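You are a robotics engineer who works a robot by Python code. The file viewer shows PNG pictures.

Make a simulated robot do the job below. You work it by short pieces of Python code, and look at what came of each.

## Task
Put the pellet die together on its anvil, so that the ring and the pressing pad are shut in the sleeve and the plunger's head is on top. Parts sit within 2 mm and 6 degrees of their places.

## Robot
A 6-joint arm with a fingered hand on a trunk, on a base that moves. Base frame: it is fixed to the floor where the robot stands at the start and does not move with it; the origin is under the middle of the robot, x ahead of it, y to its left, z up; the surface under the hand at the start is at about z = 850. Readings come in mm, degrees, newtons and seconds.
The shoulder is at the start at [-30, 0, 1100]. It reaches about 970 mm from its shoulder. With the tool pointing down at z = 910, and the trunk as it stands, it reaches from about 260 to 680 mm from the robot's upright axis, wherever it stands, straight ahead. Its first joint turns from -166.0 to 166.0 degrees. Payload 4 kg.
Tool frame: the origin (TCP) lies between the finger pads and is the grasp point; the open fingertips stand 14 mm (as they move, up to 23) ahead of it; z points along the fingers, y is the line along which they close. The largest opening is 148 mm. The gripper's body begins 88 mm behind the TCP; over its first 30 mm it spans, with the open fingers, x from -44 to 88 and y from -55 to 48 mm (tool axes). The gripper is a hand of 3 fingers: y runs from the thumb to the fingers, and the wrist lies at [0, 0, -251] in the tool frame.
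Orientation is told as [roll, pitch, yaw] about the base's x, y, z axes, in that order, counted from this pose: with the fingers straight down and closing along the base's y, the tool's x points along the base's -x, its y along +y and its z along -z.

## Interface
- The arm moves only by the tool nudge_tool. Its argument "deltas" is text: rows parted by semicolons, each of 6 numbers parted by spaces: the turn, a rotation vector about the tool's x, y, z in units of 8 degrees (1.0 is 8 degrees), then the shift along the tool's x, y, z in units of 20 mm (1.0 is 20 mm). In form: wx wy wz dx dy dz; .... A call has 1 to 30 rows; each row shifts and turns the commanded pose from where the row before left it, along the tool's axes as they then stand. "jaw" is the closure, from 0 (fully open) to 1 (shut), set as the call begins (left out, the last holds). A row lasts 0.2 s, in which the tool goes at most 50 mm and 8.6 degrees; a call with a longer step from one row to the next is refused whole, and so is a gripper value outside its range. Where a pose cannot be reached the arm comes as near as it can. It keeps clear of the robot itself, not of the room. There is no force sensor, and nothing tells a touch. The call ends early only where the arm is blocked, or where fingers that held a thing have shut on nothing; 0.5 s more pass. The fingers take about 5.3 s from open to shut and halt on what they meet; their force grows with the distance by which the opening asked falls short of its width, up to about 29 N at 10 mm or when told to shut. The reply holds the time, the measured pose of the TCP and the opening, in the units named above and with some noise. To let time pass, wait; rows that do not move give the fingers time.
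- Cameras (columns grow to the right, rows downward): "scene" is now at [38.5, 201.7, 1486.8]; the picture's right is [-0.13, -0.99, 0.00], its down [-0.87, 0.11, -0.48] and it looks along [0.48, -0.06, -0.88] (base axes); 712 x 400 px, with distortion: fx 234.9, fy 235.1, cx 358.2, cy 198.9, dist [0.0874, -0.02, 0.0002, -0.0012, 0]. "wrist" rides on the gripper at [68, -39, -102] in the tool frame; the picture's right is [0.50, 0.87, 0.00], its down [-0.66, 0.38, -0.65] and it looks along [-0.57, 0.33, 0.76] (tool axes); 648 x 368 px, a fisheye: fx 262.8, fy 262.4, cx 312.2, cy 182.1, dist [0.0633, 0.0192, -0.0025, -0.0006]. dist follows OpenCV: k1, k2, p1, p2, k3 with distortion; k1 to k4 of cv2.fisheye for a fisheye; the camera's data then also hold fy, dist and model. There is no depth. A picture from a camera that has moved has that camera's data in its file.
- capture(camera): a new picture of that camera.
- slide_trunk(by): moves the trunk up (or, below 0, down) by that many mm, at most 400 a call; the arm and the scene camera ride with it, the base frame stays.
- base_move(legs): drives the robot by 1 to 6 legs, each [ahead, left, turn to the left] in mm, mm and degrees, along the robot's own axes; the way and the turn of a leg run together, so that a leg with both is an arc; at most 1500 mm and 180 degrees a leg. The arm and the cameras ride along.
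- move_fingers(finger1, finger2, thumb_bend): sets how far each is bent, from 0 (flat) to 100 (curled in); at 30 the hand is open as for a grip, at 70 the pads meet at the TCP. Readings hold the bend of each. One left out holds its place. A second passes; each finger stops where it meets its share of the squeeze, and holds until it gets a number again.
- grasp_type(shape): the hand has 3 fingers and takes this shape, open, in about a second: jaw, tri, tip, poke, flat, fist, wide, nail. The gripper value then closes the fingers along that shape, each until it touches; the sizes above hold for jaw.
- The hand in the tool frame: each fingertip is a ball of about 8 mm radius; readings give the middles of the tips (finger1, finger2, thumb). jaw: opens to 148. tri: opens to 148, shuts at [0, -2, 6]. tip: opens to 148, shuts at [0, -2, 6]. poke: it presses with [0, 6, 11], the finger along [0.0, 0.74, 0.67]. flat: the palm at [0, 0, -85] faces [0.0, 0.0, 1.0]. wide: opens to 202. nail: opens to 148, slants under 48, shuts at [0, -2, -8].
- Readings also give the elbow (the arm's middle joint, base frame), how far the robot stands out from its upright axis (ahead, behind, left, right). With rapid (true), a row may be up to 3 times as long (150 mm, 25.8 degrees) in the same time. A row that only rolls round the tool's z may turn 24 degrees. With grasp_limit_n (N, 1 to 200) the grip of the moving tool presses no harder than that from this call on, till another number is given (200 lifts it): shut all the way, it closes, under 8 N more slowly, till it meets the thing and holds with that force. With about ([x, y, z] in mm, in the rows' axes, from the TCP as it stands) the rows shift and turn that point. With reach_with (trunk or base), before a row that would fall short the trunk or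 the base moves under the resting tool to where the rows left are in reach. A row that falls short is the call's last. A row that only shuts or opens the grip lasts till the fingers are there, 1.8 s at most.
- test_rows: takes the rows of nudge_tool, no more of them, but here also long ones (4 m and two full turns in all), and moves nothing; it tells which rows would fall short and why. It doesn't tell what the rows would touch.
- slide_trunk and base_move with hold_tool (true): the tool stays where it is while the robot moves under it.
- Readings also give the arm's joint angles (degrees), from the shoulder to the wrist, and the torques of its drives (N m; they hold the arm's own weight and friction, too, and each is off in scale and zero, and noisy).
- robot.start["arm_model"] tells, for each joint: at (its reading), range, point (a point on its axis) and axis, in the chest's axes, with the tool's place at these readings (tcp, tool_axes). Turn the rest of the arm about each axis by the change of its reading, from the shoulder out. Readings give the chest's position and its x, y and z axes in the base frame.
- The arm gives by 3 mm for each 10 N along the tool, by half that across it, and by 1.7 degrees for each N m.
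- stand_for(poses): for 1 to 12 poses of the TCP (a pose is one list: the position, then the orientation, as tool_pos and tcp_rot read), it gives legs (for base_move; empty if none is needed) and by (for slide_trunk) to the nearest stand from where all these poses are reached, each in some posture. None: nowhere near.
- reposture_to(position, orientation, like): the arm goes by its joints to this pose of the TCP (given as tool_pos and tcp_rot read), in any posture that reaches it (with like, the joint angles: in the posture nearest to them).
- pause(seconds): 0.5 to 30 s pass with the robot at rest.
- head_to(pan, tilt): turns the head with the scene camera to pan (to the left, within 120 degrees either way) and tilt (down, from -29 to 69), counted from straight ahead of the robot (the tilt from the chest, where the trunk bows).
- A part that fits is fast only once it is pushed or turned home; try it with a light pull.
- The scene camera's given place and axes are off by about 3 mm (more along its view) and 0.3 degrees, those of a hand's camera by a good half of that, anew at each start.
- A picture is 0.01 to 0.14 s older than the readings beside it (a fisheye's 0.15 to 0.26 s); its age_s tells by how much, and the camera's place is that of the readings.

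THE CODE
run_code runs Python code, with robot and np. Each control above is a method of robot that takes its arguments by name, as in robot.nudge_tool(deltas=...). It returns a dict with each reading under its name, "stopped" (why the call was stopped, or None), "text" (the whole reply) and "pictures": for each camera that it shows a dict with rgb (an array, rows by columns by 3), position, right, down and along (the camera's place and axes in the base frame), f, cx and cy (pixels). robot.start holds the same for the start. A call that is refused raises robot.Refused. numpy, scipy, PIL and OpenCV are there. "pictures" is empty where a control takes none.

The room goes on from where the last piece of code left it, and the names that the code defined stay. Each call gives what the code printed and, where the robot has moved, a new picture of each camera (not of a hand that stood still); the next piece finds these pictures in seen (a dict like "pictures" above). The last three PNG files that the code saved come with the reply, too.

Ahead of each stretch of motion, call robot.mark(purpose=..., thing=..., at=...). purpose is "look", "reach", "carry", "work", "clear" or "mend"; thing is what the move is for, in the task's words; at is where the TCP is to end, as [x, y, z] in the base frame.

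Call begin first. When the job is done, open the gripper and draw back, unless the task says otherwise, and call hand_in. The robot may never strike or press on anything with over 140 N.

Request:
begin()

```text
The code runs in /workdir/runs/start0.
time: 0.0
tool_pos: [344.9, 25.7, 1198.1]
tcp_rot: [0.0, 0.0, 0.0]
width: 148.1
shape: jaw
bend: [30.0, 30.0, 30.0]
fingertips: [[72.1, 41.4, 6.3], [-71.1, 41.4, 5.4], [0.7, -82.1, 5.6]]
joint angles: [-4.7, -10.1, 0.0, 102.0, -0.7, 79.3, -85.2]
joint torques: [-0.1, -9.19, -0.11, -6.84, 0.02, 0.05, 0.11]
elbow: [-1.3, -2.7, 1475.2]
trunk travel left (down, up): [-252.0, 65.0]
robot x, y, heading: [1.1, -0.4, 0.1]
stands out: [427.0, 292.0, 342.0, 260.0]
chest position: [-60.1, 0.3, 1104.6]
chest axes: [[0.9882, 0.0, -0.153], [0.0, 1.0, 0.0], [0.153, 0.0, 0.9882]]
head pan, tilt: [-7.3, 61.1]
at 0 s; pictures: scene, wrist
```

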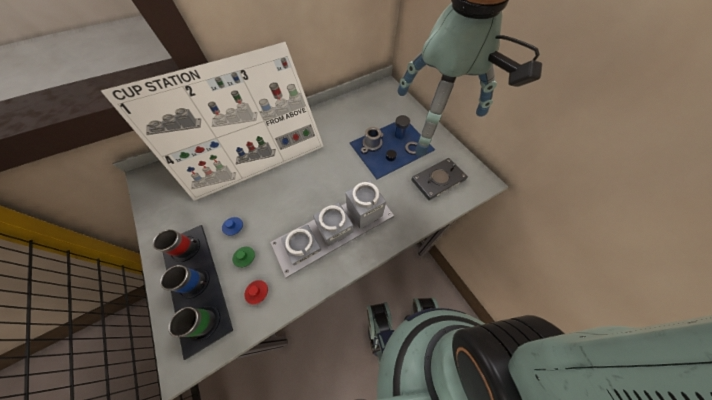

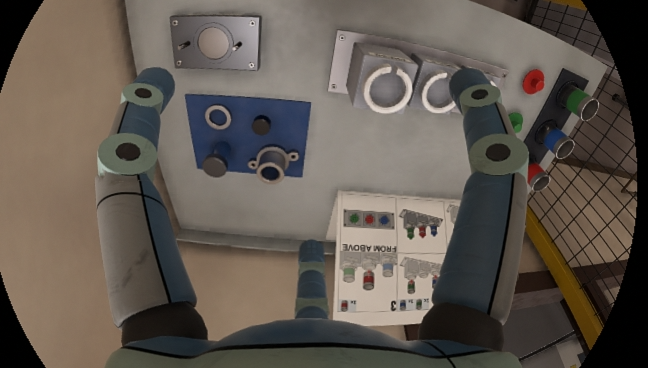

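```python
from PIL import Image
import cv2, json
print({k:v for k,v in robot.start.items() if k not in('pictures','text')})
P=robot.start['pictures']
for c in P:
    print(c,{k:v for k,v in P[c].items() if k!='rgb'})
def crop(p,box,s,name):
    im=Image.fromarray(p['rgb'] if isinstance(p,dict) else p).crop(box)
    im=im.resize((int(im.width*s),int(im.height*s)),Image.BICUBIC); im.save(name)
crop(P['scene'],(335,95,485,215),7,'a.png')
crop(P['wrist'],(150,0,340,200),5,'b.png')
```

```text
{'stopped': None, 'time': 0.0, 'tool_pos': [344.9, 25.7, 1198.1], 'tcp_rot': [0.0, 0.0, 0.0], 'width': 148.1, 'shape': 'jaw', 'bend': [30.0, 30.0, 30.0], 'fingertips': [[72.1, 41.4, 6.3], [-71.1, 41.4, 5.4], [0.7, -82.1, 5.6]], 'joint angles': [-4.7, -10.1, 0.0, 102.0, -0.7, 79.3, -85.2], 'joint torques': [-0.1, -9.19, -0.11, -6.84, 0.02, 0.05, 0.11], 'elbow': [-1.3, -2.7, 1475.2], 'trunk travel left (down, up)': [-252.0, 65.0], 'robot x, y, heading': [1.1, -0.4, 0.1], 'stands out': [427.0, 292.0, 342.0, 260.0], 'chest position': [-60.1, 0.3, 1104.6], 'chest axes': [[0.9882, 0.0, -0.153], [0.0, 1.0, 0.0], [0.153, 0.0, 0.9882]], 'head pan, tilt': [-7.3, 61.1], 'arm_model': {'at': [-4.71, -10.13, 0.0, 102.01, -0.73, 79.35, -85.21], 'range': [[-164.0, 164.0], [-84.0, 118.0], [0.0, 0.0], [2.0, 147.0], [-164.0, 164.0], [-115.0, 115.0], [-172.0, 172.0]], 'point': [[30.0, 0.0, -167.5], [30.0, 0.0, 0.0], [10.3, -1.6, 110.6], [1.7, -2.3, 375.3], [113.1, 6.8, 409.6], [347.2, 26.1, 401.9], [357.9, 26.1, 332.8]], 'axis': [[0.0, 0.0, -1.0], [-0.0821, 0.9966, 0.0], [0.0, 0.0, 0.0], [-0.0821, 0.9966, 0.0], [0.9961, 0.0821, -0.0328], [-0.0825, 0.9965, -0.0127], [0.1531, 0.0, -0.9882]], 'slides': [False, False, False, False, False, False, False], 'tcp': [385.5, 26.1, 154.2], 'tool_axes': [[-0.9882, 0.0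, -0.1531], [0.0, 1.0, 0.0], [0.1531, 0.0, -0.9882]]}}
scene {'position': array([  38.5,  201.7, 1486.8]), 'right': array([-0.1271, -0.9919,  0.    ]), 'down': array([-0.8687,  0.1113, -0.4827]), 'along': array([ 0.4788, -0.0614, -0.8758]), 'f': 234.9, 'cx': 358.2, 'cy': 198.9, 'fy': 235.1, 'dist': array([ 0.0874, -0.02  ,  0.0002, -0.0012,  0.    ]), 'model': 'radial', 'age_s': 0.045}
wrist {'position': array([ 275.8,  -12.4, 1299.8]), 'right': array([-5.003e-01,  8.658e-01, -8.000e-04]), 'down': array([0.6557, 0.3795, 0.6527]), 'along': array([ 0.5654,  0.3261, -0.7576]), 'f': 262.8, 'cx': 312.2, 'cy': 182.1, 'fy': 262.4, 'dist': array([ 0.0633,  0.0192, -0.0025, -0.0006]), 'model': 'fisheye', 'age_s': 0.246}
at 0 s; pictures: a.png, b.png
```

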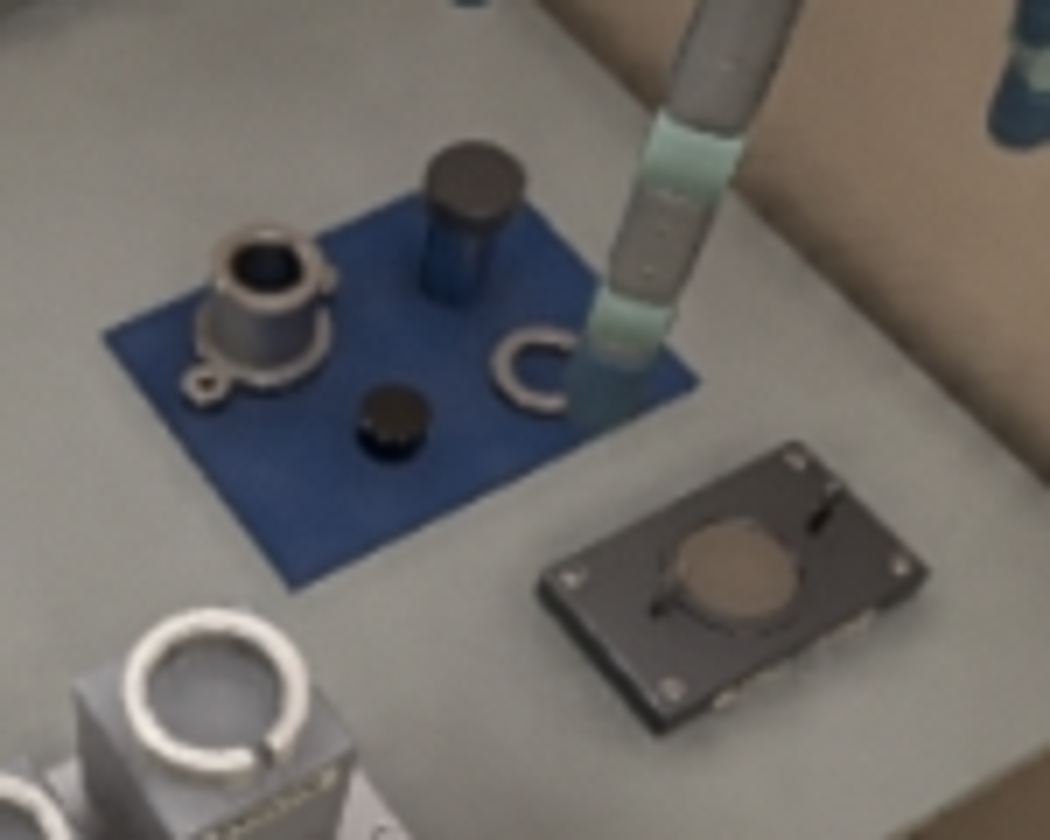

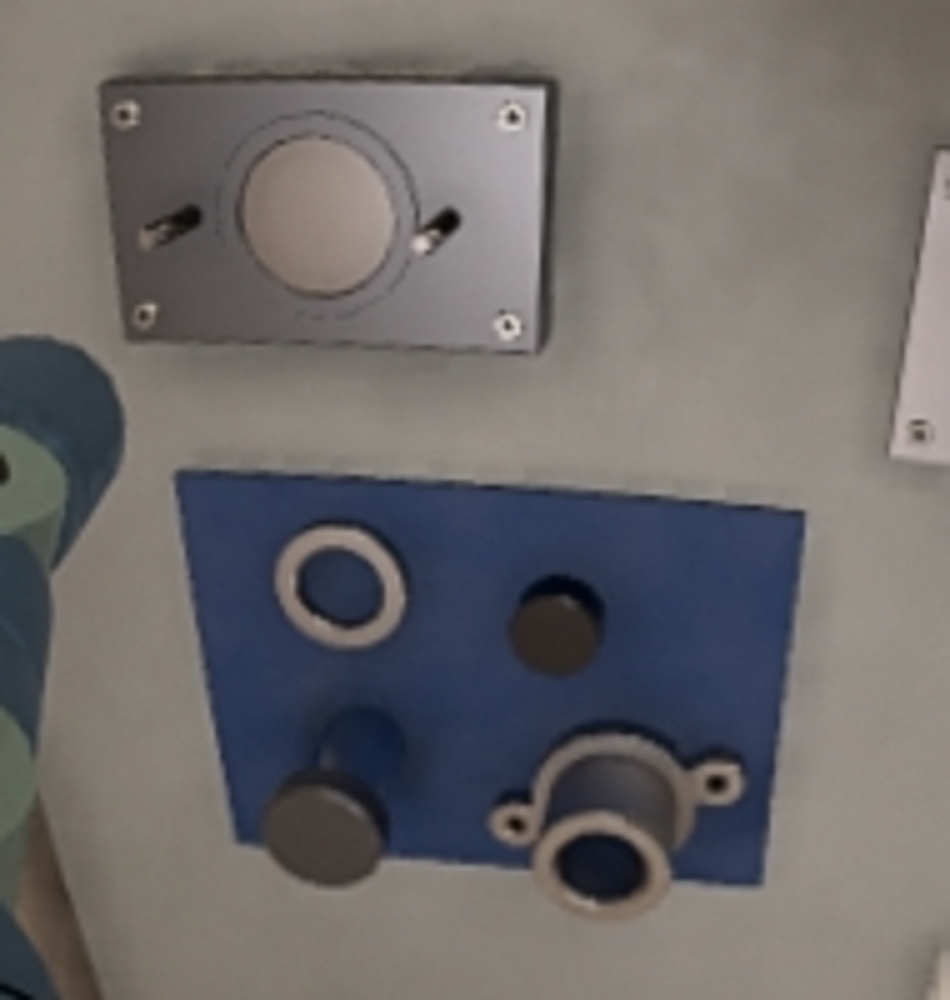

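```python
np.set_printoptions(precision=2,suppress=True)
def KD(p):
    return np.array([[p['f'],0,p['cx']],[0,p.get('fy',p['f']),p['cy']],[0,0,1.]]),np.array(p['dist'],float)
def Rc(p): return np.array([p['right'],p['down'],p['along']],float)
def ray(p,uv):
    K,D=KD(p); uv=np.array(uv,float).reshape(-1,1,2)
    n=cv2.fisheye.undistortPoints(uv,K,D) if p['model']=='fisheye' else cv2.undistortPointsIter(uv,K,D,None,None,(3,100,1e-9))
    n=n.reshape(-1,2); d=np.c_[n,np.ones(len(n))]@Rc(p)
    return d/np.linalg.norm(d,axis=1)[:,None]
def proj(p,X):
    K,D=KD(p); Xc=(np.array(X,float).reshape(-1,3)-p['position'])@Rc(p).T
    if p['model']=='fisheye':
        r=np.hypot(Xc[:,0],Xc[:,1])+1e-12; th=np.arctan2(r,Xc[:,2]); td=th*(1+D[0]*th**2+D[1]*th**4+D[2]*th**6+D[3]*th**8)
        return np.c_[K[0,0]*td*Xc[:,0]/r+K[0,2],K[1,1]*td*Xc[:,1]/r+K[1,2]]
    return cv2.projectPoints(Xc,np.zeros(3),np.zeros(3),K,D)[0].reshape(-1,2)
def onz(p,uv,z):
    d=ray(p,uv); return p['position']+d*((z-p['position'][2])/d[:,2])[:,None]
def tri(obs):
    A=np.zeros((3,3));b=np.zeros(3);L=[]
    for p,uv in obs:
        d=ray(p,uv)[0];M=np.eye(3)-np.outer(d,d);A+=M;b+=M@p['position'];L.append((M,p['position']))
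    X=np.linalg.solve(A,b); return X,[round(float(np.linalg.norm(M@(X-o))),1) for M,o in L]
S0,W0=P['scene'],P['wrist']
sa=lambda x,y:(335+(x+.5)/7-.5,95+(y+.5)/7-.5)
wb=lambda x,y:(150+(x+.5)/5-.5,(y+.5)/5-.5)
pairs={'mat1':((105,335),(762,884)),'mat2':((295,590),(805,513)),'mat3':((700,381),(177,472)),
'screw1':((570,577),(507,325)),'screw2':((670,689),(512,116)),'screw3':((901,567),(124,114)),'screw4':((795,459),(144,316)),
'anvil':((737,570),(319,215)),'pad':((394,414),(555,633)),'ring':((543,368),(341,587)),'sleevetop':((266,265),(602,865)),'plhead':((475,180),(324,835)),'ear1':((205,384),(716,782)),
'pinb1':((658,608),(449,218)),'pinb2':((817,525),(190,216)),'pint2':((834,488),(149,240))}
for k,(a,b) in pairs.items(): print(k,*tri([(S0,sa(*a)),(W0,wb(*b))]))
def avg(cam,n=6):
    L=[robot.capture(camera=cam)['pictures'][cam] for i in range(n)]
    p=dict(L[-1]); p['rgb']=np.mean([l['rgb'] for l in L],0).round().astype(np.uint8)
    for k in('position','right','down','along'): p[k]=np.mean([l[k] for l in L],0)
    p['sd']=np.std([l['position'] for l in L],0)
    return p
W0a=avg('wrist');S0a=avg('scene');print(W0a['position'],W0a['sd'])
crop(S0a,(335,95,485,215),7,'a.png')
crop(W0a,(150,0,340,200),5,'b.png')
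```

```text
mat1 [616.59 157.05 845.12] [3.9, 3.9]
mat2 [451.12  85.48 846.02] [4.0, 4.0]
mat3 [ 549.46 -136.05  843.27] [4.7, 4.7]
screw1 [434.64 -39.38 857.18] [4.7, 4.7]
screw2 [367.89 -65.65 864.66] [4.6, 4.6]
screw3 [ 420.21 -186.73  860.55] [4.0, 4.0]
screw4 [ 487.47 -160.55  856.71] [4.4, 4.4]
anvil [ 423.66 -110.63  866.59] [4.1, 4.1]
pad [536.72  23.82 858.6 ] [4.3, 4.3]
ring [566.44 -59.72 844.87] [4.6, 4.6]
sleevetop [603.69  78.72 895.32] [4.6, 4.6]
plhead [634.23 -27.36 907.25] [3.6, 3.6]
ear1 [572.63 111.61 852.  ] [4.1, 4.1]
pinb1 [405.92 -69.7  869.4 ] [5.0, 5.0]
pinb2 [ 440.15 -150.52  871.33] [3.9, 3.9]
pint2 [ 447.42 -155.29  887.79] [4.6, 4.6]
[ 275.8  -12.4 1299.8] [0. 0. 0.]
at 0 s; pictures: a.png, b.png
```

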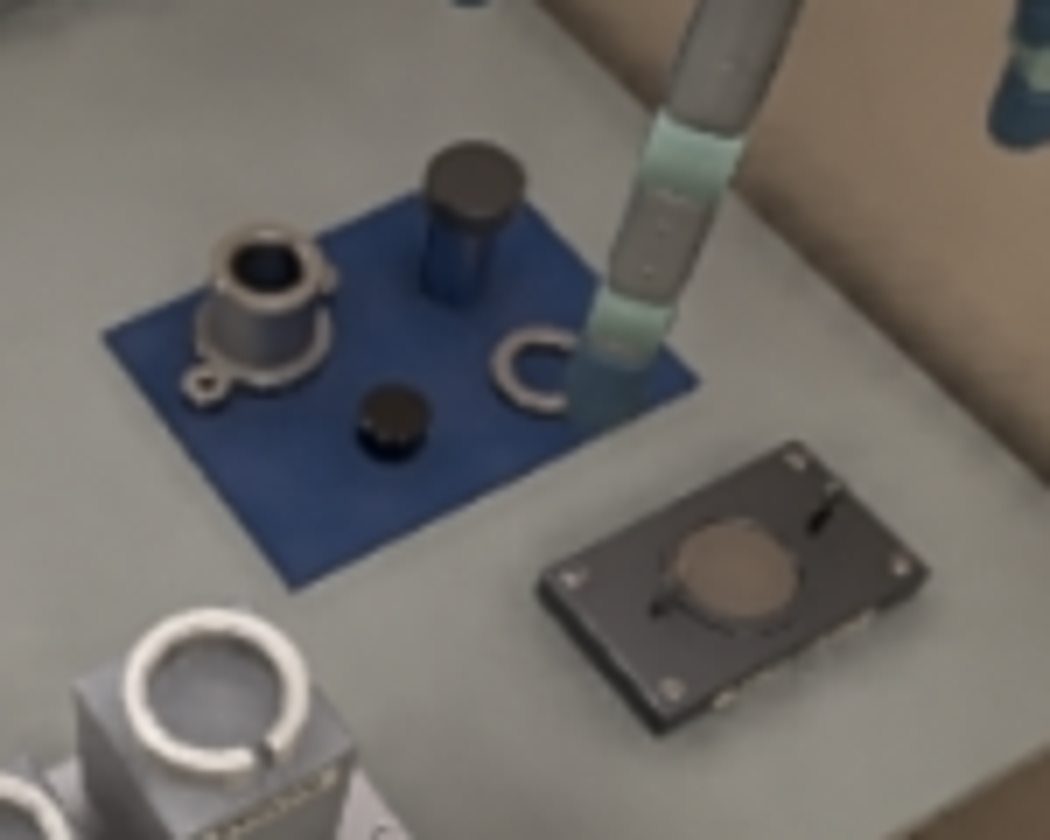

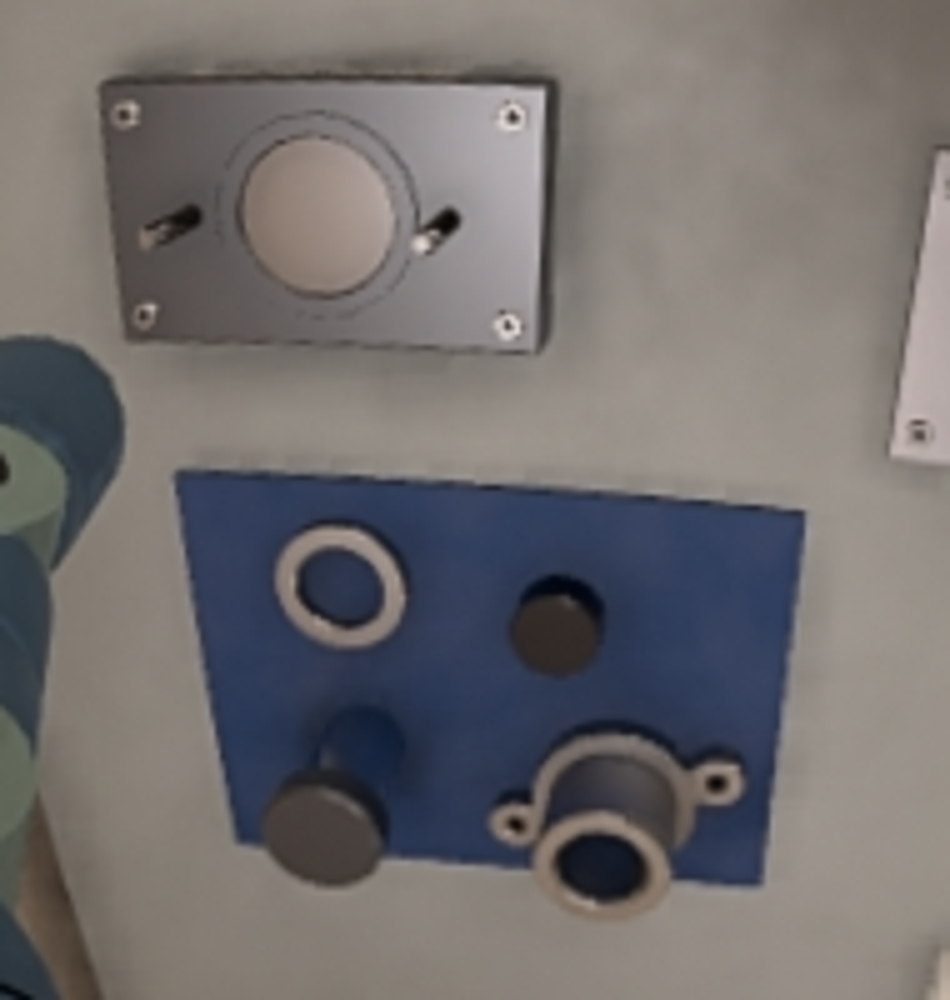

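```python
def ortho(p,z,c,half,s,name=None,grid=10):
    # picture up = +x, right = -y
    n=int(2*half*s); u=(np.arange(n)+.5)/s-half
    X=c[0]-u[:,None]+0*u[None,:]; Y=c[1]-u[None,:]+0*u[:,None]
    uv=proj(p,np.c_[X.ravel(),Y.ravel(),np.full(X.size,z)]).reshape(n,n,2).astype(np.float32)
    im=cv2.remap(p['rgb'],uv[...,0],uv[...,1],cv2.INTER_CUBIC)
    if grid:
        o=im.copy()
        for g in np.arange(np.ceil((c[0]-half)/grid)*grid,c[0]+half,grid):
            r=int((c[0]-g+half)*s); cv2.line(o,(0,r),(n,r),(0,255,0),1); cv2.putText(im,str(int(g)),(0,r),0,.35,(255,255,0))
        for g in np.arange(np.ceil((c[1]-half)/grid)*grid,c[1]+half,grid):
            r=int((c[1]-g+half)*s); cv2.line(o,(r,0),(r,n),(0,255,0),1); cv2.putText(im,str(int(g)),(r,10),0,.35,(255,255,0))
        im=cv2.addWeighted(im,.85,o,.15,0)
    if name: Image.fromarray(im).save(name)
    return im
ortho(W0a,855,(570,10),130,4,'a.png');ortho(W0a,866,(425,-110),90,5.5,'b.png')
crop(S0a,(0,0,712,400),2,'c.png')
```

```text
at 0 s; pictures: a.png, b.png, c.png
```

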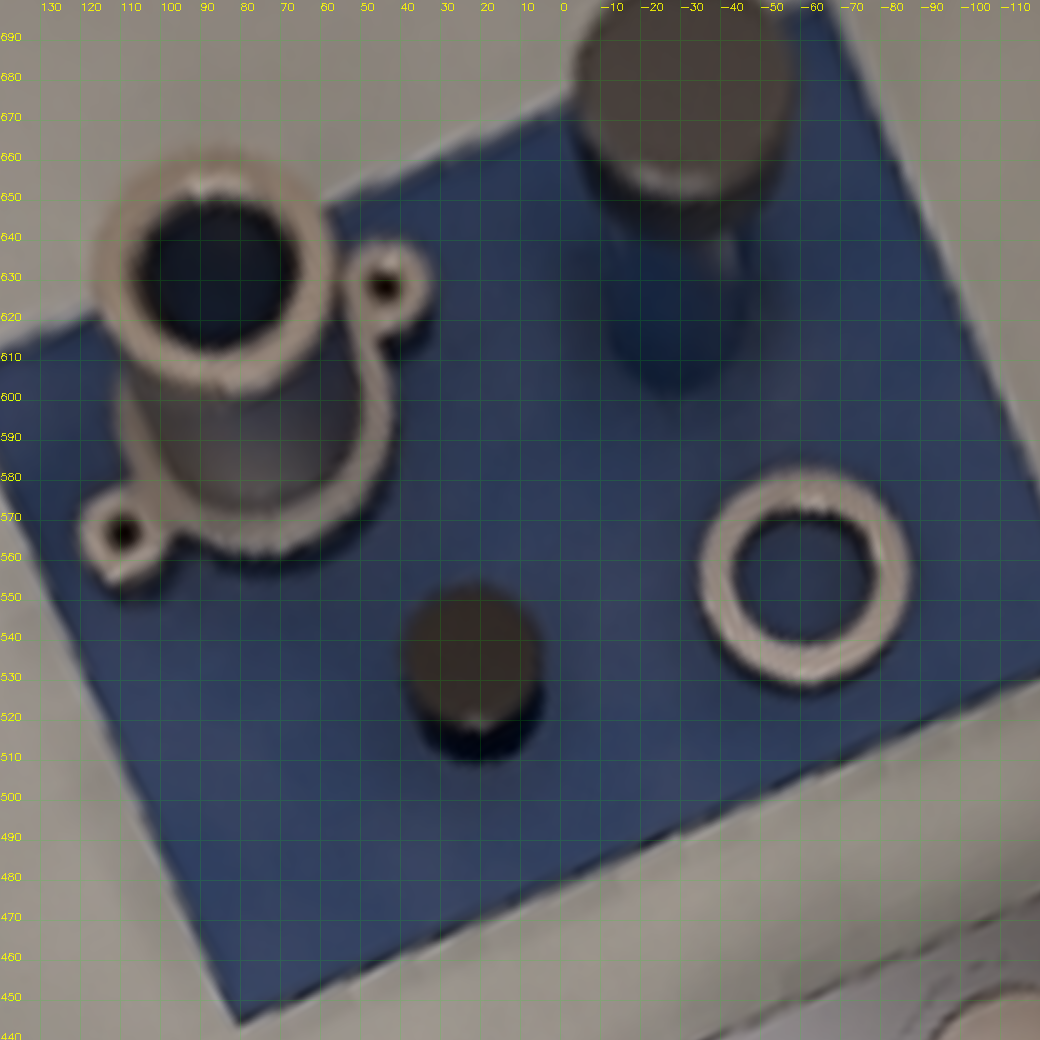

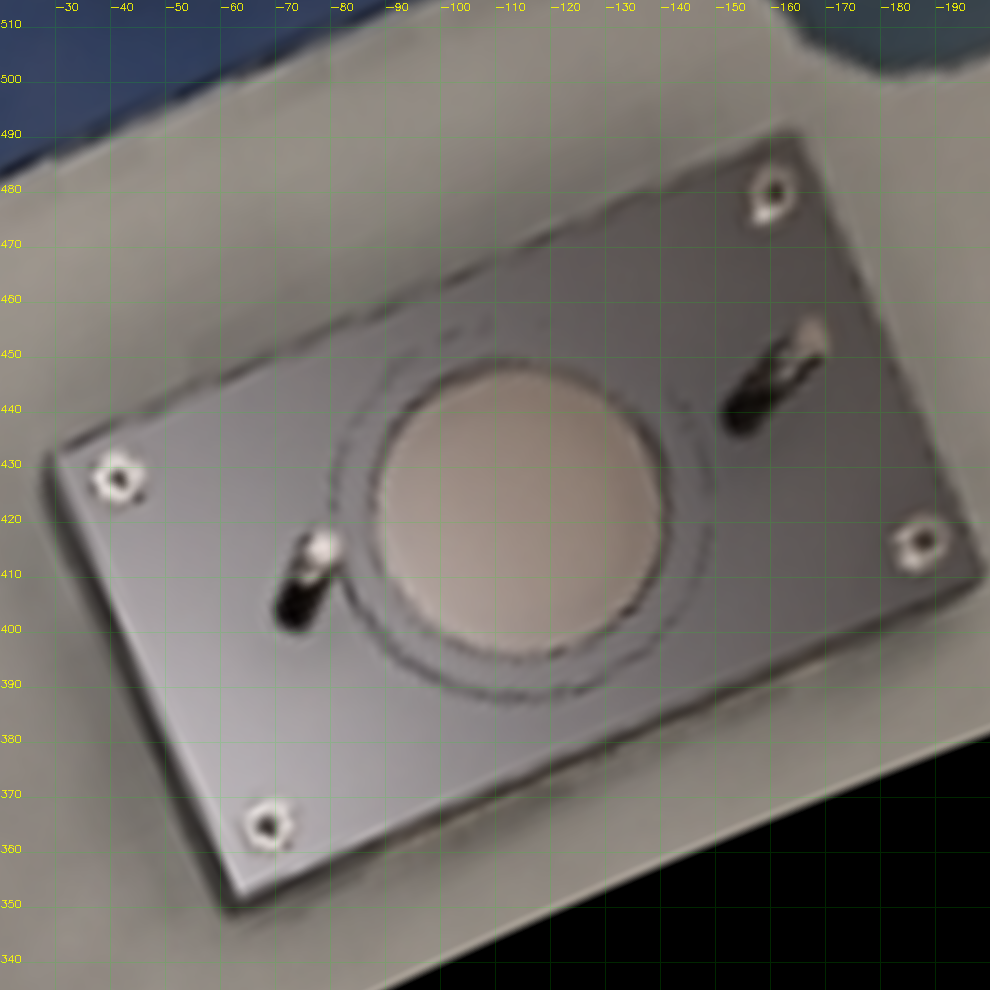

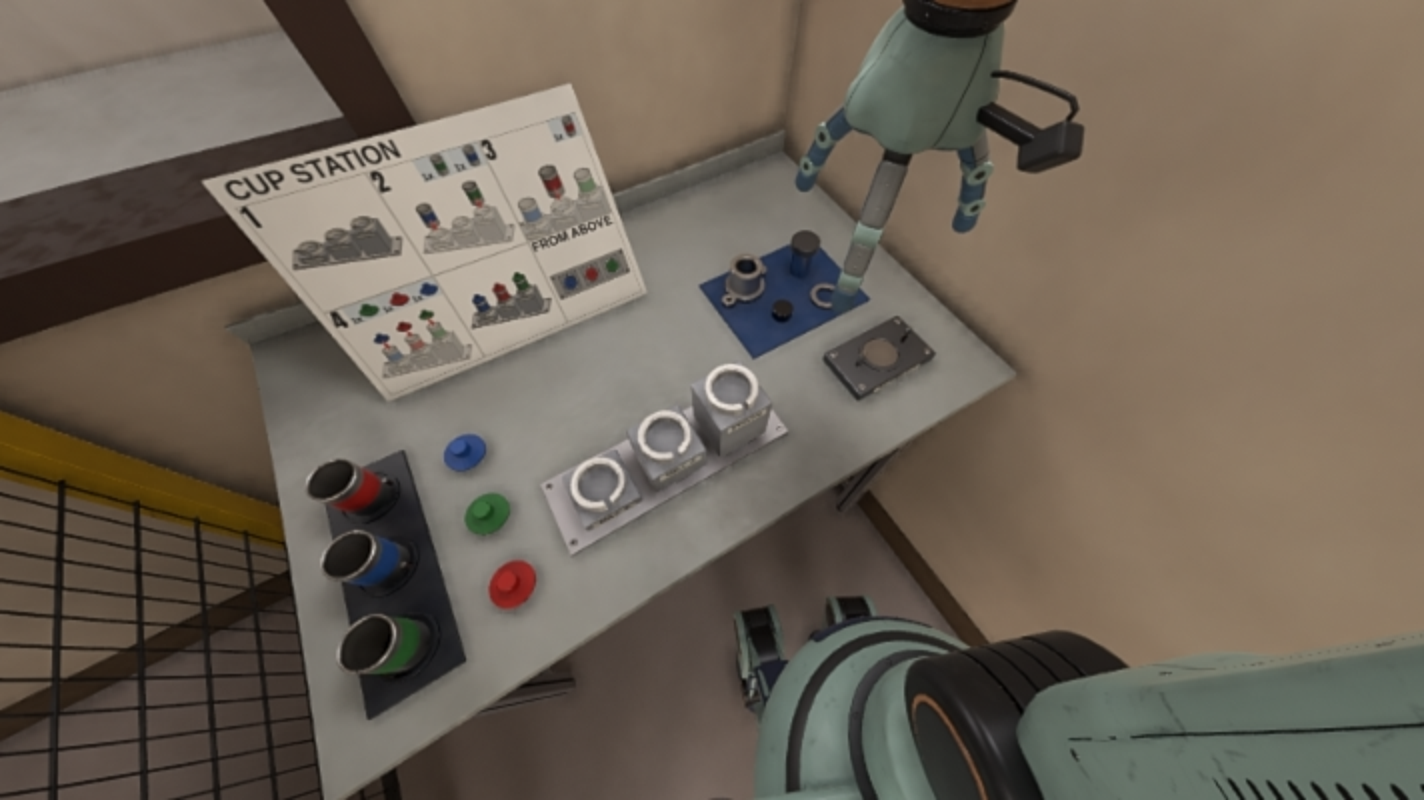

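```python
from scipy.spatial.transform import Rotation as Ro
from scipy.optimize import least_squares
R0=np.diag([-1.,1,-1])
def Rt(rpy): return Ro.from_euler('xyz',rpy,degrees=True).as_matrix()@R0
cmd={'p':np.array(robot.start['tool_pos']),'R':Rt([0,0,0])}
LOG=[]
def rows_for(poses,p=None,R=None):
    p=cmd['p'] if p is None else p; R=cmd['R'] if R is None else R
    out=[]
    for q,Q in poses:
        w=Ro.from_matrix(R.T@Q).as_rotvec(degrees=True)/8; d=R.T@(q-p)/20
        out.append(' '.join('%.5f'%v for v in (*w,*d))); p,R=q,Q
    return '; '.join(out)
def path(pts,rpy=None,n=10,blend=25):
    # smooth way through the points, corners rounded, easing in and out
    W=[cmd['p']]+[np.array(q,float) for q in pts]; D=[W[0]]
    for i in range(1,len(W)-1):
        a=W[i-1]-W[i];b=W[i+1]-W[i];r=min(blend,np.linalg.norm(a)*.5,np.linalg.norm(b)*.5)
        A=W[i]+a/np.linalg.norm(a)*r;B=W[i]+b/np.linalg.norm(b)*r
        D+=[(1-t)**2*A+2*t*(1-t)*W[i]+t*t*B for t in np.linspace(0,1,12)]
    D=np.array(D+[W[-1]]); s=np.r_[0,np.cumsum(np.linalg.norm(np.diff(D,axis=0),axis=1)+1e-9)]
    Q=cmd['R'] if rpy is None else Rt(rpy); rv=Ro.from_matrix(Q@cmd['R'].T).as_rotvec()
    out=[]
    for k in range(1,n+1):
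        t=k/n; u=t*t*(3-2*t)
        out.append((np.array([np.interp(u*s[-1],s,D[:,j]) for j in range(3)]),Ro.from_rotvec(rv*u).as_matrix()@cmd['R']))
    return out
def show(r):
    print('t',r['time'],'stopped',r['stopped'],'pos',r['tool_pos'],'rot',r['tcp_rot'],'cmd',cmd['p'],'w',r['width'],'tips',r['fingertips'],'\n tq',r['joint torques'],'q',r['joint angles'],'chest',r['chest position'])
def run(poses,**kw):
    global last
    r=robot.nudge_tool(deltas=rows_for(poses),**kw); cmd['p'],cmd['R']=poses[-1]; last=r; LOG.append((dict(cmd),r)); show(r); return r
def go(pts,rpy=None,n=10,blend=25,**kw): return run(path(pts,rpy,n,blend),**kw)
def hold(n=1,**kw): return run([(cmd['p'],cmd['R'])]*n,**kw)
J=lambda w: 1-w/148.
print('table right edge',onz(S0,[(508,187),(392,76)],850))
print('tall block',tri([(S0,(366,194)),(W0,(387,89))]))
T=[(np.array(q,float),Rt([0,0,y])) for q,y in [((557,-61,950),0),((557,-61,872),0),((422,-114,950),0),((422,-114,890),0),((597,76,905),40),((620,-27,1030),0),((422,-114,1030),0)]]
print(robot.test_rows(deltas=rows_for(T))['text'])
```

```text
table right edge [[ 369.43 -307.93  850.  ]
 [ 954.81  -59.74  850.  ]]
tall block (array([335.75, 141.07, 958.81]), [3.3, 3.3])
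every row is in reach
fingertips at the last pose, as now bent (base frame): [[351.0, -73.0, 1024.0], [493.0, -73.0, 1024.0], [422.0, -196.0, 1024.0]]
at 0 s; pictures: scene, wrist
```

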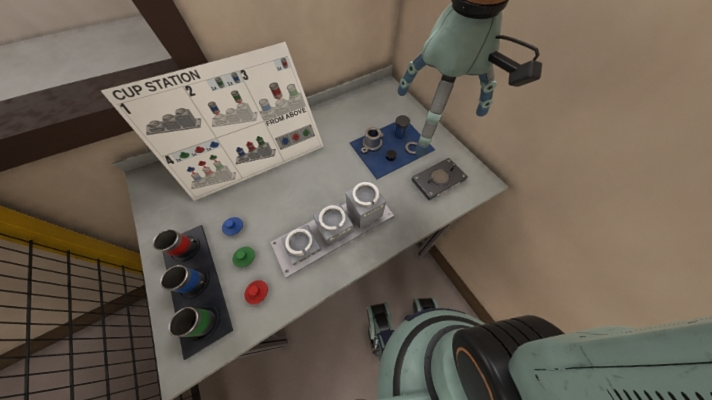

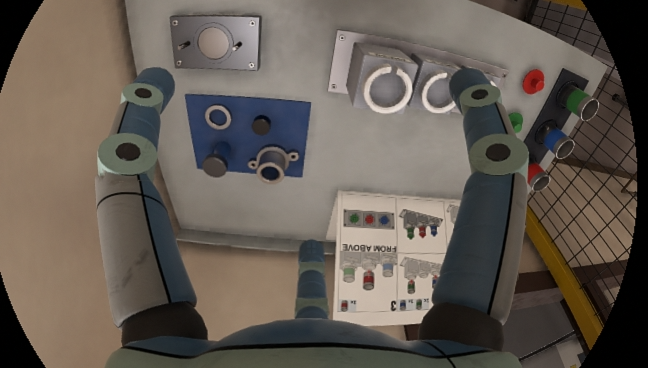

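```python
V={'0':W0a}; RD={'0':robot.start}
def snap(k,n=5):
    V[k]=avg('wrist',n); RD[k]=last; return V[k]
robot.mark(purpose='reach',thing='ring',at=[557,-61,875])
go([(462,-22,1051)],[0,0,-45],n=10,jaw=J(85))
snap('1')
go([(557,-61,945)],[0,0,-66.6],n=8)
snap('2')
crop(V['1'],(0,0,648,368),2.2,'a.png');crop(V['2'],(0,0,648,368),2.2,'b.png')
```

```text
t 2.4 stopped None pos [462.6, -21.0, 1050.5] rot [-0.3, 0.0, -45.0] cmd [ 462.  -22. 1051.] w 84.7 tips [[43.8, 24.8, 5.4], [-44.3, 24.5, 5.5], [0.6, -50.3, 6.4]] 
 tq [-0.25, -17.14, -0.08, -6.03, -0.08, 0.01, 0.12] q [2.7, 12.8, 0.0, 97.2, 0.3, 61.4, -47.8] chest [-59.9, 0.2, 1104.7]
t 4.3 stopped None pos [556.0, -61.2, 944.8] rot [-0.3, 0.1, -66.8] cmd [557. -61. 945.] w 84.7 tips [[43.8, 24.8, 5.4], [-44.3, 24.5, 5.5], [0.6, -50.3, 6.4]] 
 tq [0.32, -22.96, -0.09, -5.92, 0.09, 0.03, 0.13] q [6.1, 33.7, 0.0, 80.5, 1.1, 57.4, -29.9] chest [-59.9, 0.3, 1104.6]
at 4 s; pictures: scene, wrist, a.png, b.png
```

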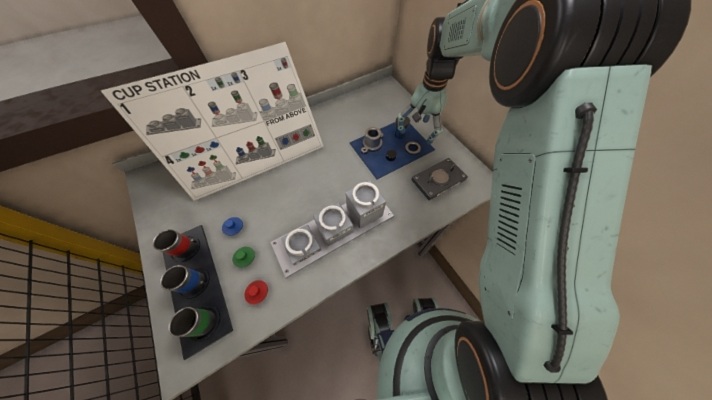

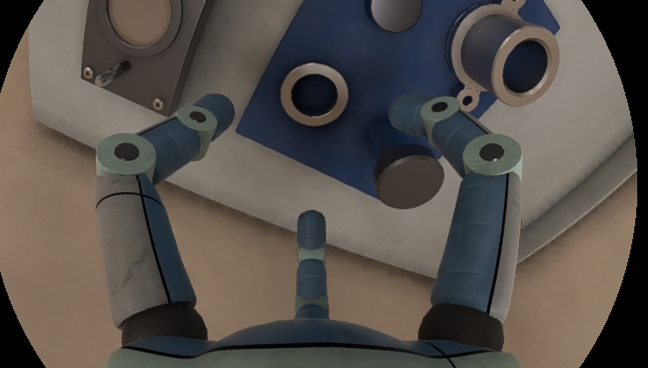

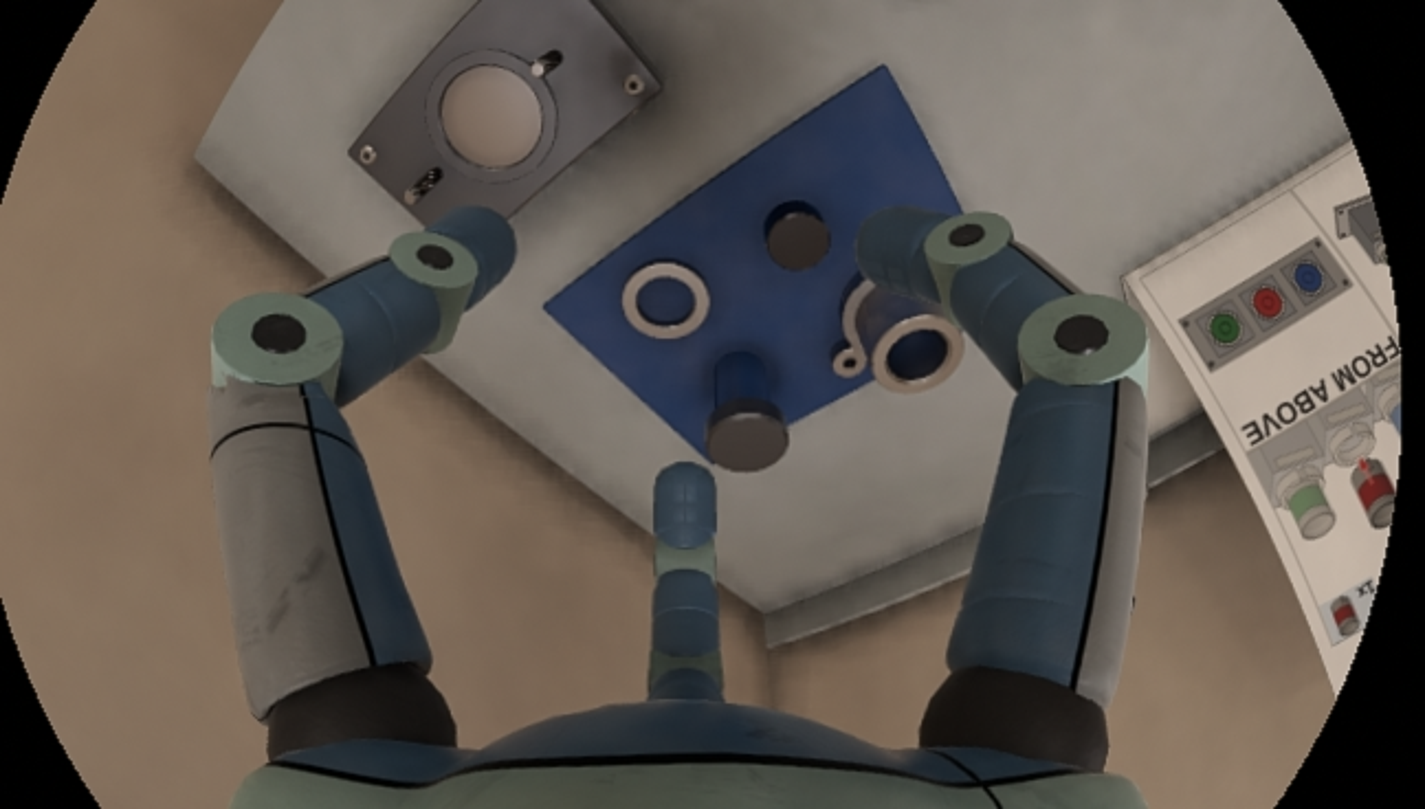

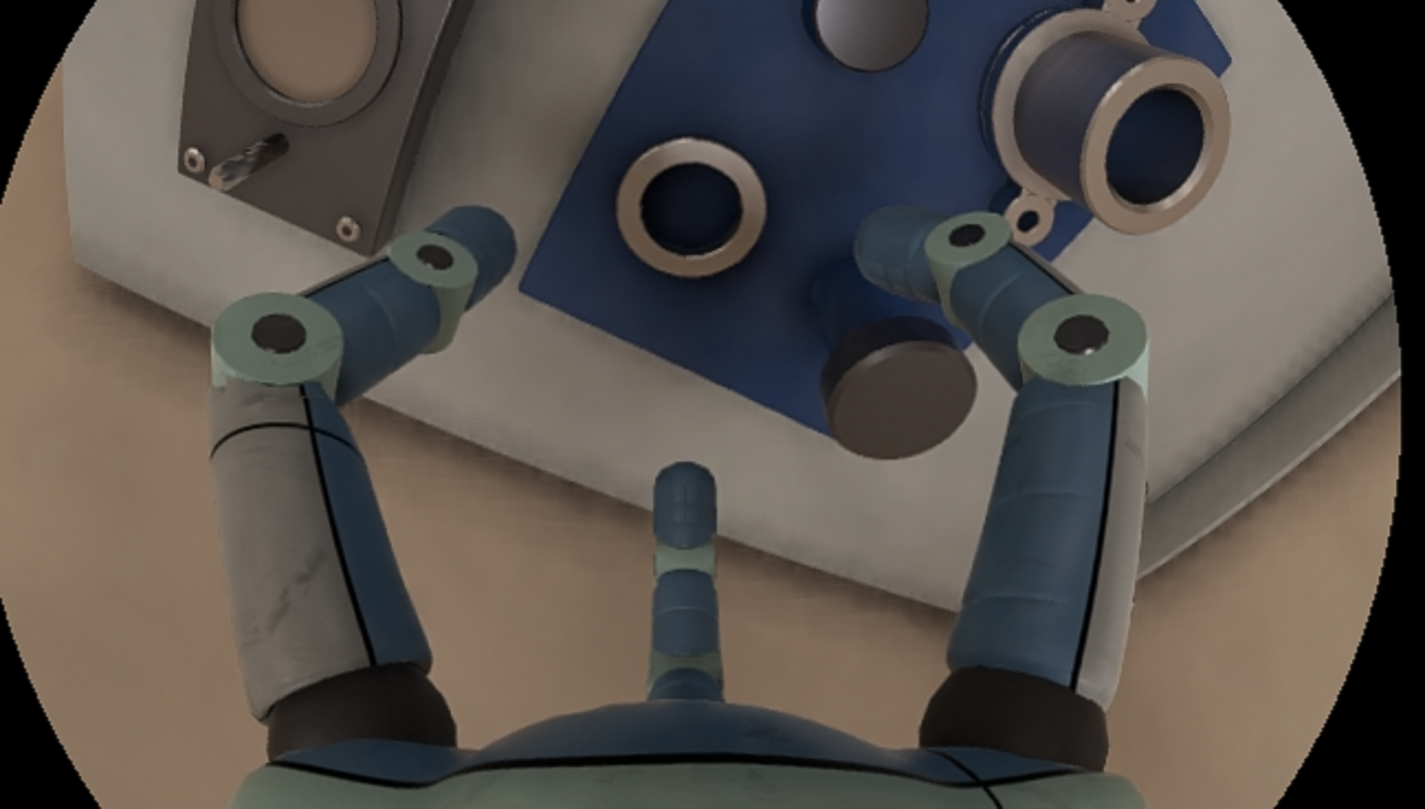

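```python
def zoom(p,box,s,g=0.7,curves=(),ticks=True):
    a=(255*(p['rgb']/255.)**g).astype(np.uint8)
    im=np.array(Image.fromarray(a).crop(box).resize((int((box[2]-box[0])*s),int((box[3]-box[1])*s)),Image.BICUBIC))
    for c in curves:
        uv=(proj(p,c)-np.array(box[:2])+.5)*s-.5
        for q in uv: cv2.circle(im,(int(round(q[0])),int(round(q[1]))),1,(0,255,0),-1)
    if ticks:
        for x in range(-(-box[0]//10)*10,box[2],10):
            X=int((x-box[0]+.5)*s); cv2.line(im,(X,0),(X,6),(255,255,0)); cv2.putText(im,str(x),(X-10,16),0,.35,(255,255,0))
        for y in range(-(-box[1]//10)*10,box[3],10):
            Y=int((y-box[1]+.5)*s); cv2.line(im,(0,Y),(6,Y),(255,255,0)); cv2.putText(im,str(y),(8,Y+4),0,.35,(255,255,0))
    return im
def sv(im,n): Image.fromarray(im).save(n)
sv(zoom(V['2'],(70,0,230,130),7),'a.png');sv(zoom(V['2'],(260,0,430,140),7),'b.png');sv(zoom(V['2'],(430,0,580,130),7),'c.png')
```

```text
at 4 s; pictures: a.png, b.png, c.png
```

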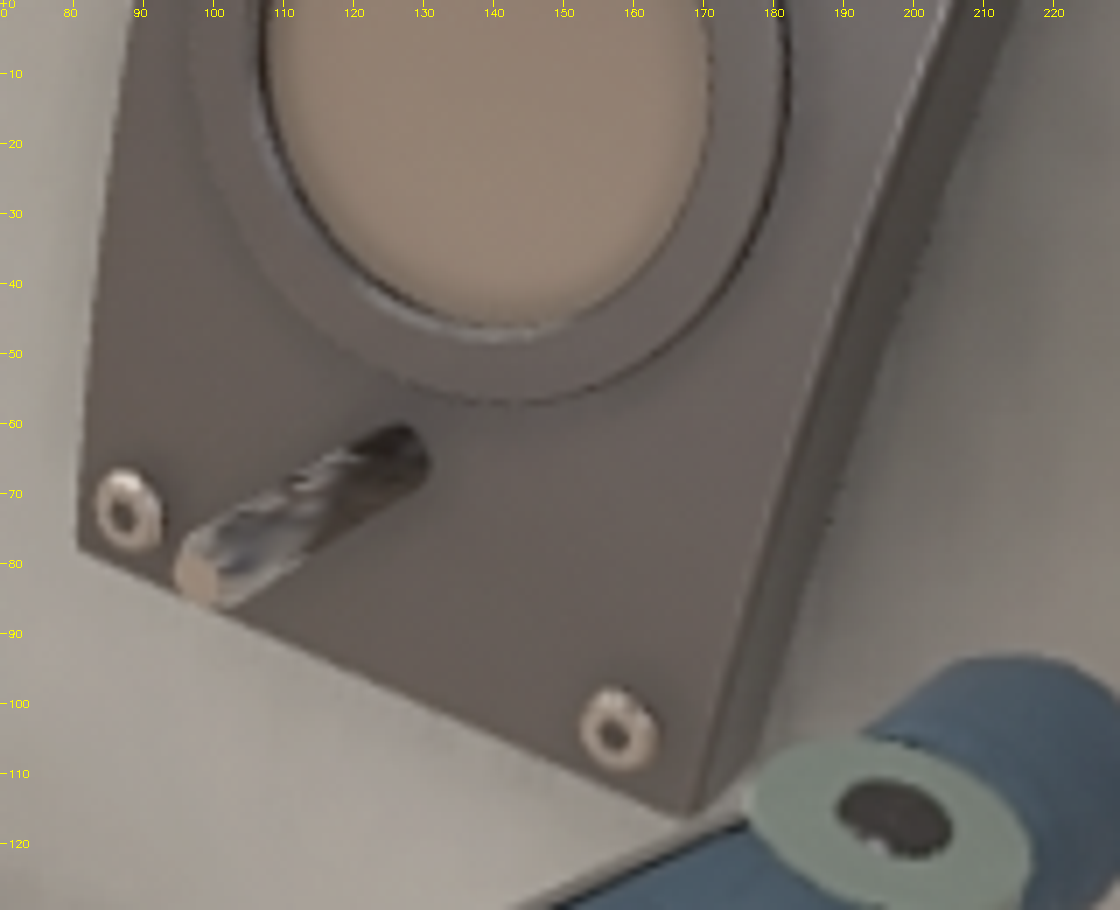

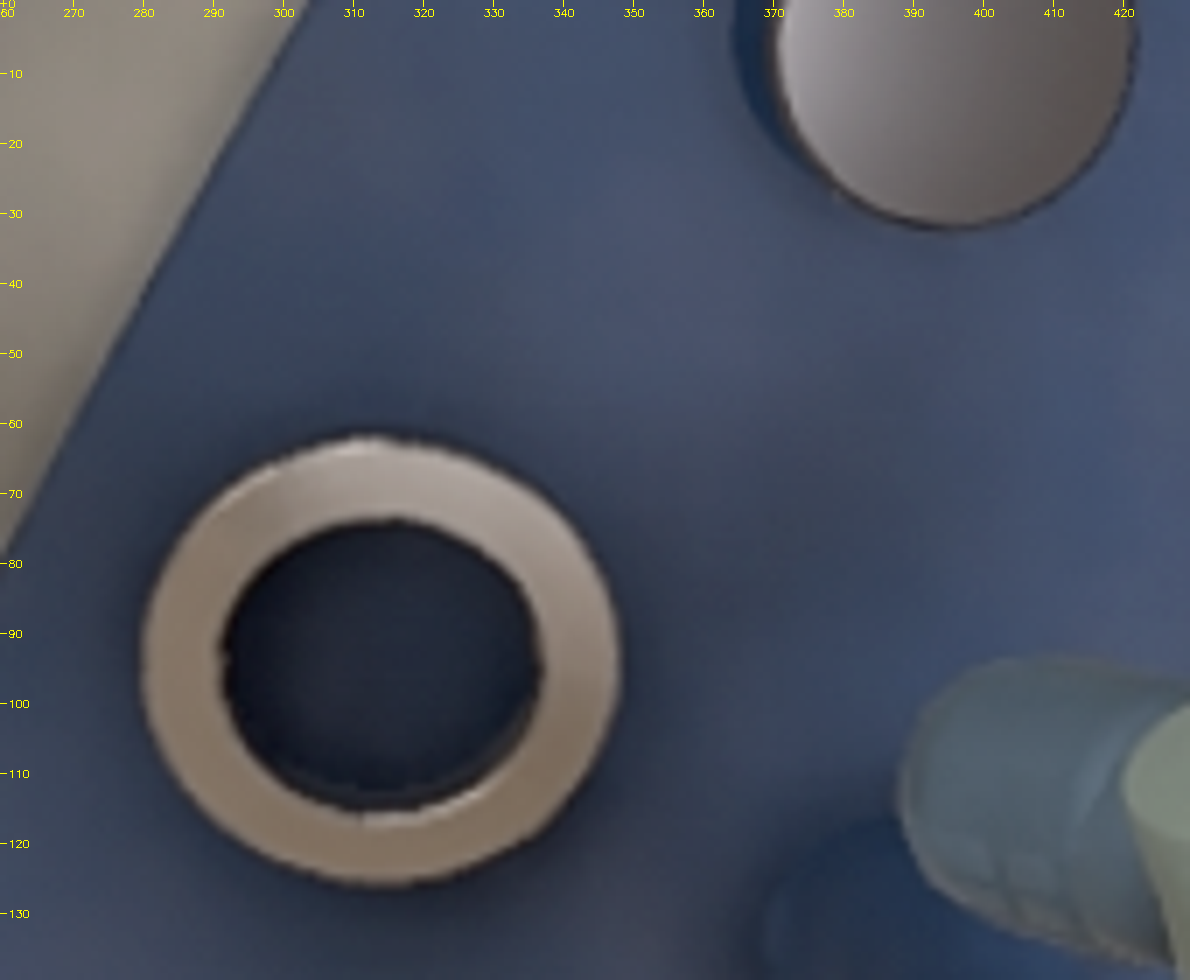

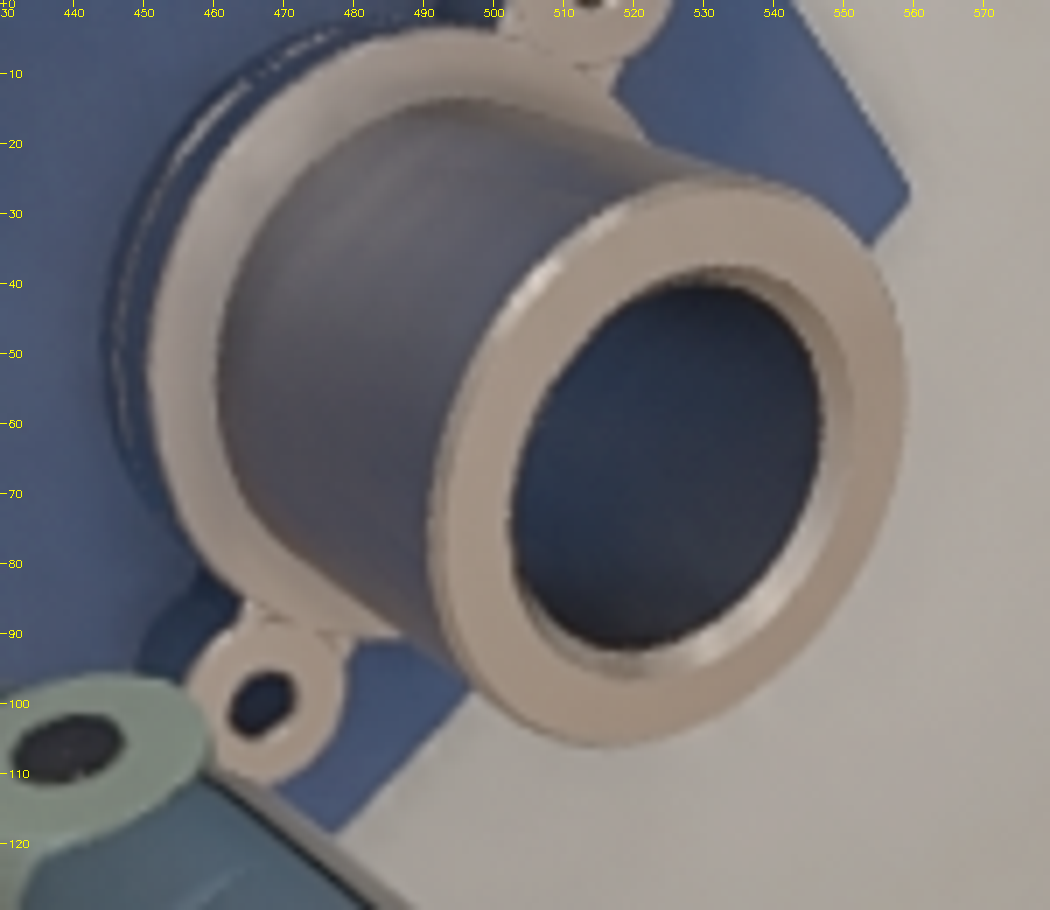

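```python
from scipy.ndimage import map_coordinates, gaussian_filter
def circ(c,r,n=72,a0=0,a1=360,R=None):
    a=np.radians(np.linspace(a0,a1,n,endpoint=False)); d=np.c_[r*np.cos(a),r*np.sin(a),0*a]
    return np.array(c,float)+(d if R is None else d@R.T)
def edges(p,c,r,sign,w=2.5,n=72,a0=0,a1=360,ch=(1,0,0),thr=3,R=None):
    # sign +1: brighter inside; -1: brighter outside
    I=gaussian_filter(p['rgb'].astype(float)@np.array(ch,float),.5)
    u=proj(p,circ(c,r,n,a0,a1,R)); t=proj(p,circ(c,r,n,a0+.5,a1+.5,R))-u; o=proj(p,circ(c,r+.5,n,a0,a1,R))-u
    N=np.c_[t[:,1],-t[:,0]]; N/=np.linalg.norm(N,axis=1)[:,None]; N*=np.sign((N*o).sum(1))[:,None]
    s=np.arange(-w,w+.01,.1); out=[]
    for q,m in zip(u,N):
        X=q+s[:,None]*m
        if X[:,0].min()<1 or X[:,1].min()<1 or X[:,0].max()>I.shape[1]-2 or X[:,1].max()>I.shape[0]-2: continue
        v=map_coordinates(I,[X[:,1],X[:,0]],order=3,prefilter=False); g=-sign*np.gradient(v,.1); k=g.argmax()
        if 0<k<len(s)-1 and g[k]>thr: out.append(X[k])
    return np.array(out).reshape(-1,2)
def fitc(X):
    c=X[:,:2].mean(0); f=least_squares(lambda q:np.hypot(*(X[:,:2]-q[:2]).T)-q[2],[*c,np.hypot(*(X[:,:2]-c).T).mean()],loss='cauchy',f_scale=.3)
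    return f.x,np.median(abs(f.fun))
def track(p,c,r,sign,ws=(5,3,2),**kw):
    c=np.array(c,float)
    for w in ws:
        E=edges(p,c,r,sign,w,**kw)
        if len(E)<8: return None,None,E,None
        q,e=fitc(onz(p,E,c[2])); c=np.r_[q[:2],c[2]]; r=q[2]
    return c,r,E,e
d22=lambda x,y:((x+.5)/2.2-.5,(y+.5)/2.2-.5)
z7=lambda x0,y0,x,y,s=7:(x0+(x+.5)/s-.5,y0+(y+.5)/s-.5)
PT={'mat3':{'0':wb(177,472),'1':d22(544,306),'2':d22(520,291)},'mat2':{'0':wb(805,513),'1':d22(884,66)},'mat1':{'0':wb(762,884),'2':z7(430,0,911,192)},
's1':{'0':wb(507,325),'1':d22(633,85)},'s3':{'0':wb(124,114),'1':d22(367,155),'2':z7(70,0,124,514)},'s4':{'0':wb(144,316),'2':z7(70,0,614,734)},
'pt2':{'0':wb(149,240),'1':d22(410,196),'2':z7(70,0,197,579)},'pt1':{'0':wb(421,244),'1':d22(537,70)},
'ear2':{'0':wb(515,823),'1':d22(849,362),'2':z7(430,0,264,704)},'ring':{'0':wb(341,587),'1':d22(666,300),'2':d22(691,208)},
'slv':{'0':wb(602,865),'1':d22(918,354),'2':d22(1156,146)},'pl':{'0':wb(324,835),'1':d22(748,444),'2':d22(903,402)},'pad':{'0':wb(555,633),'1':d22(798,241),'2':d22(873,14)},'anv':{'0':wb(319,215),'1':d22(491,116),'2':d22(306,27)}}
for k,o in PT.items(): print(k,*tri([(V[v],uv) for v,uv in o.items()]))
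sv(zoom(V['1'],(150,0,310,110),7),'a.png');sv(zoom(V['1'],(270,80,450,225),6),'b.png');sv(zoom(V['2'],(350,100,470,220),7),'c.png')
```

```text
mat3 [ 544.29 -137.96  842.8 ] [1.3, 1.5, 0.2]
mat2 [449.57  84.89 841.78] [1.0, 1.0]
mat1 [617.44 157.37 841.5 ] [2.3, 2.3]
s1 [428.28 -40.56 863.06] [1.5, 1.5]
s3 [ 414.88 -185.83  865.15] [2.6, 1.2, 1.4]
s4 [ 479.03 -159.32  865.33] [1.6, 1.6]
pt2 [ 438.71 -153.72  897.86] [2.0, 1.5, 0.5]
pt1 [405.14 -72.98 895.48] [1.4, 1.4]
ear2 [626.06  43.49 857.73] [0.6, 1.2, 1.6]
ring [556.1  -60.05 851.33] [1.7, 1.2, 0.7]
slv [594.97  76.38 900.34] [1.0, 0.8, 1.4]
pl [618.42 -27.48 920.1 ] [0.4, 0.2, 0.4]
pad [531.8   23.25 860.24] [1.7, 0.6, 2.1]
anv [ 421.83 -113.71  859.88] [1.8, 1.5, 0.3]
at 4 s; pictures: a.png, b.png, c.png
```

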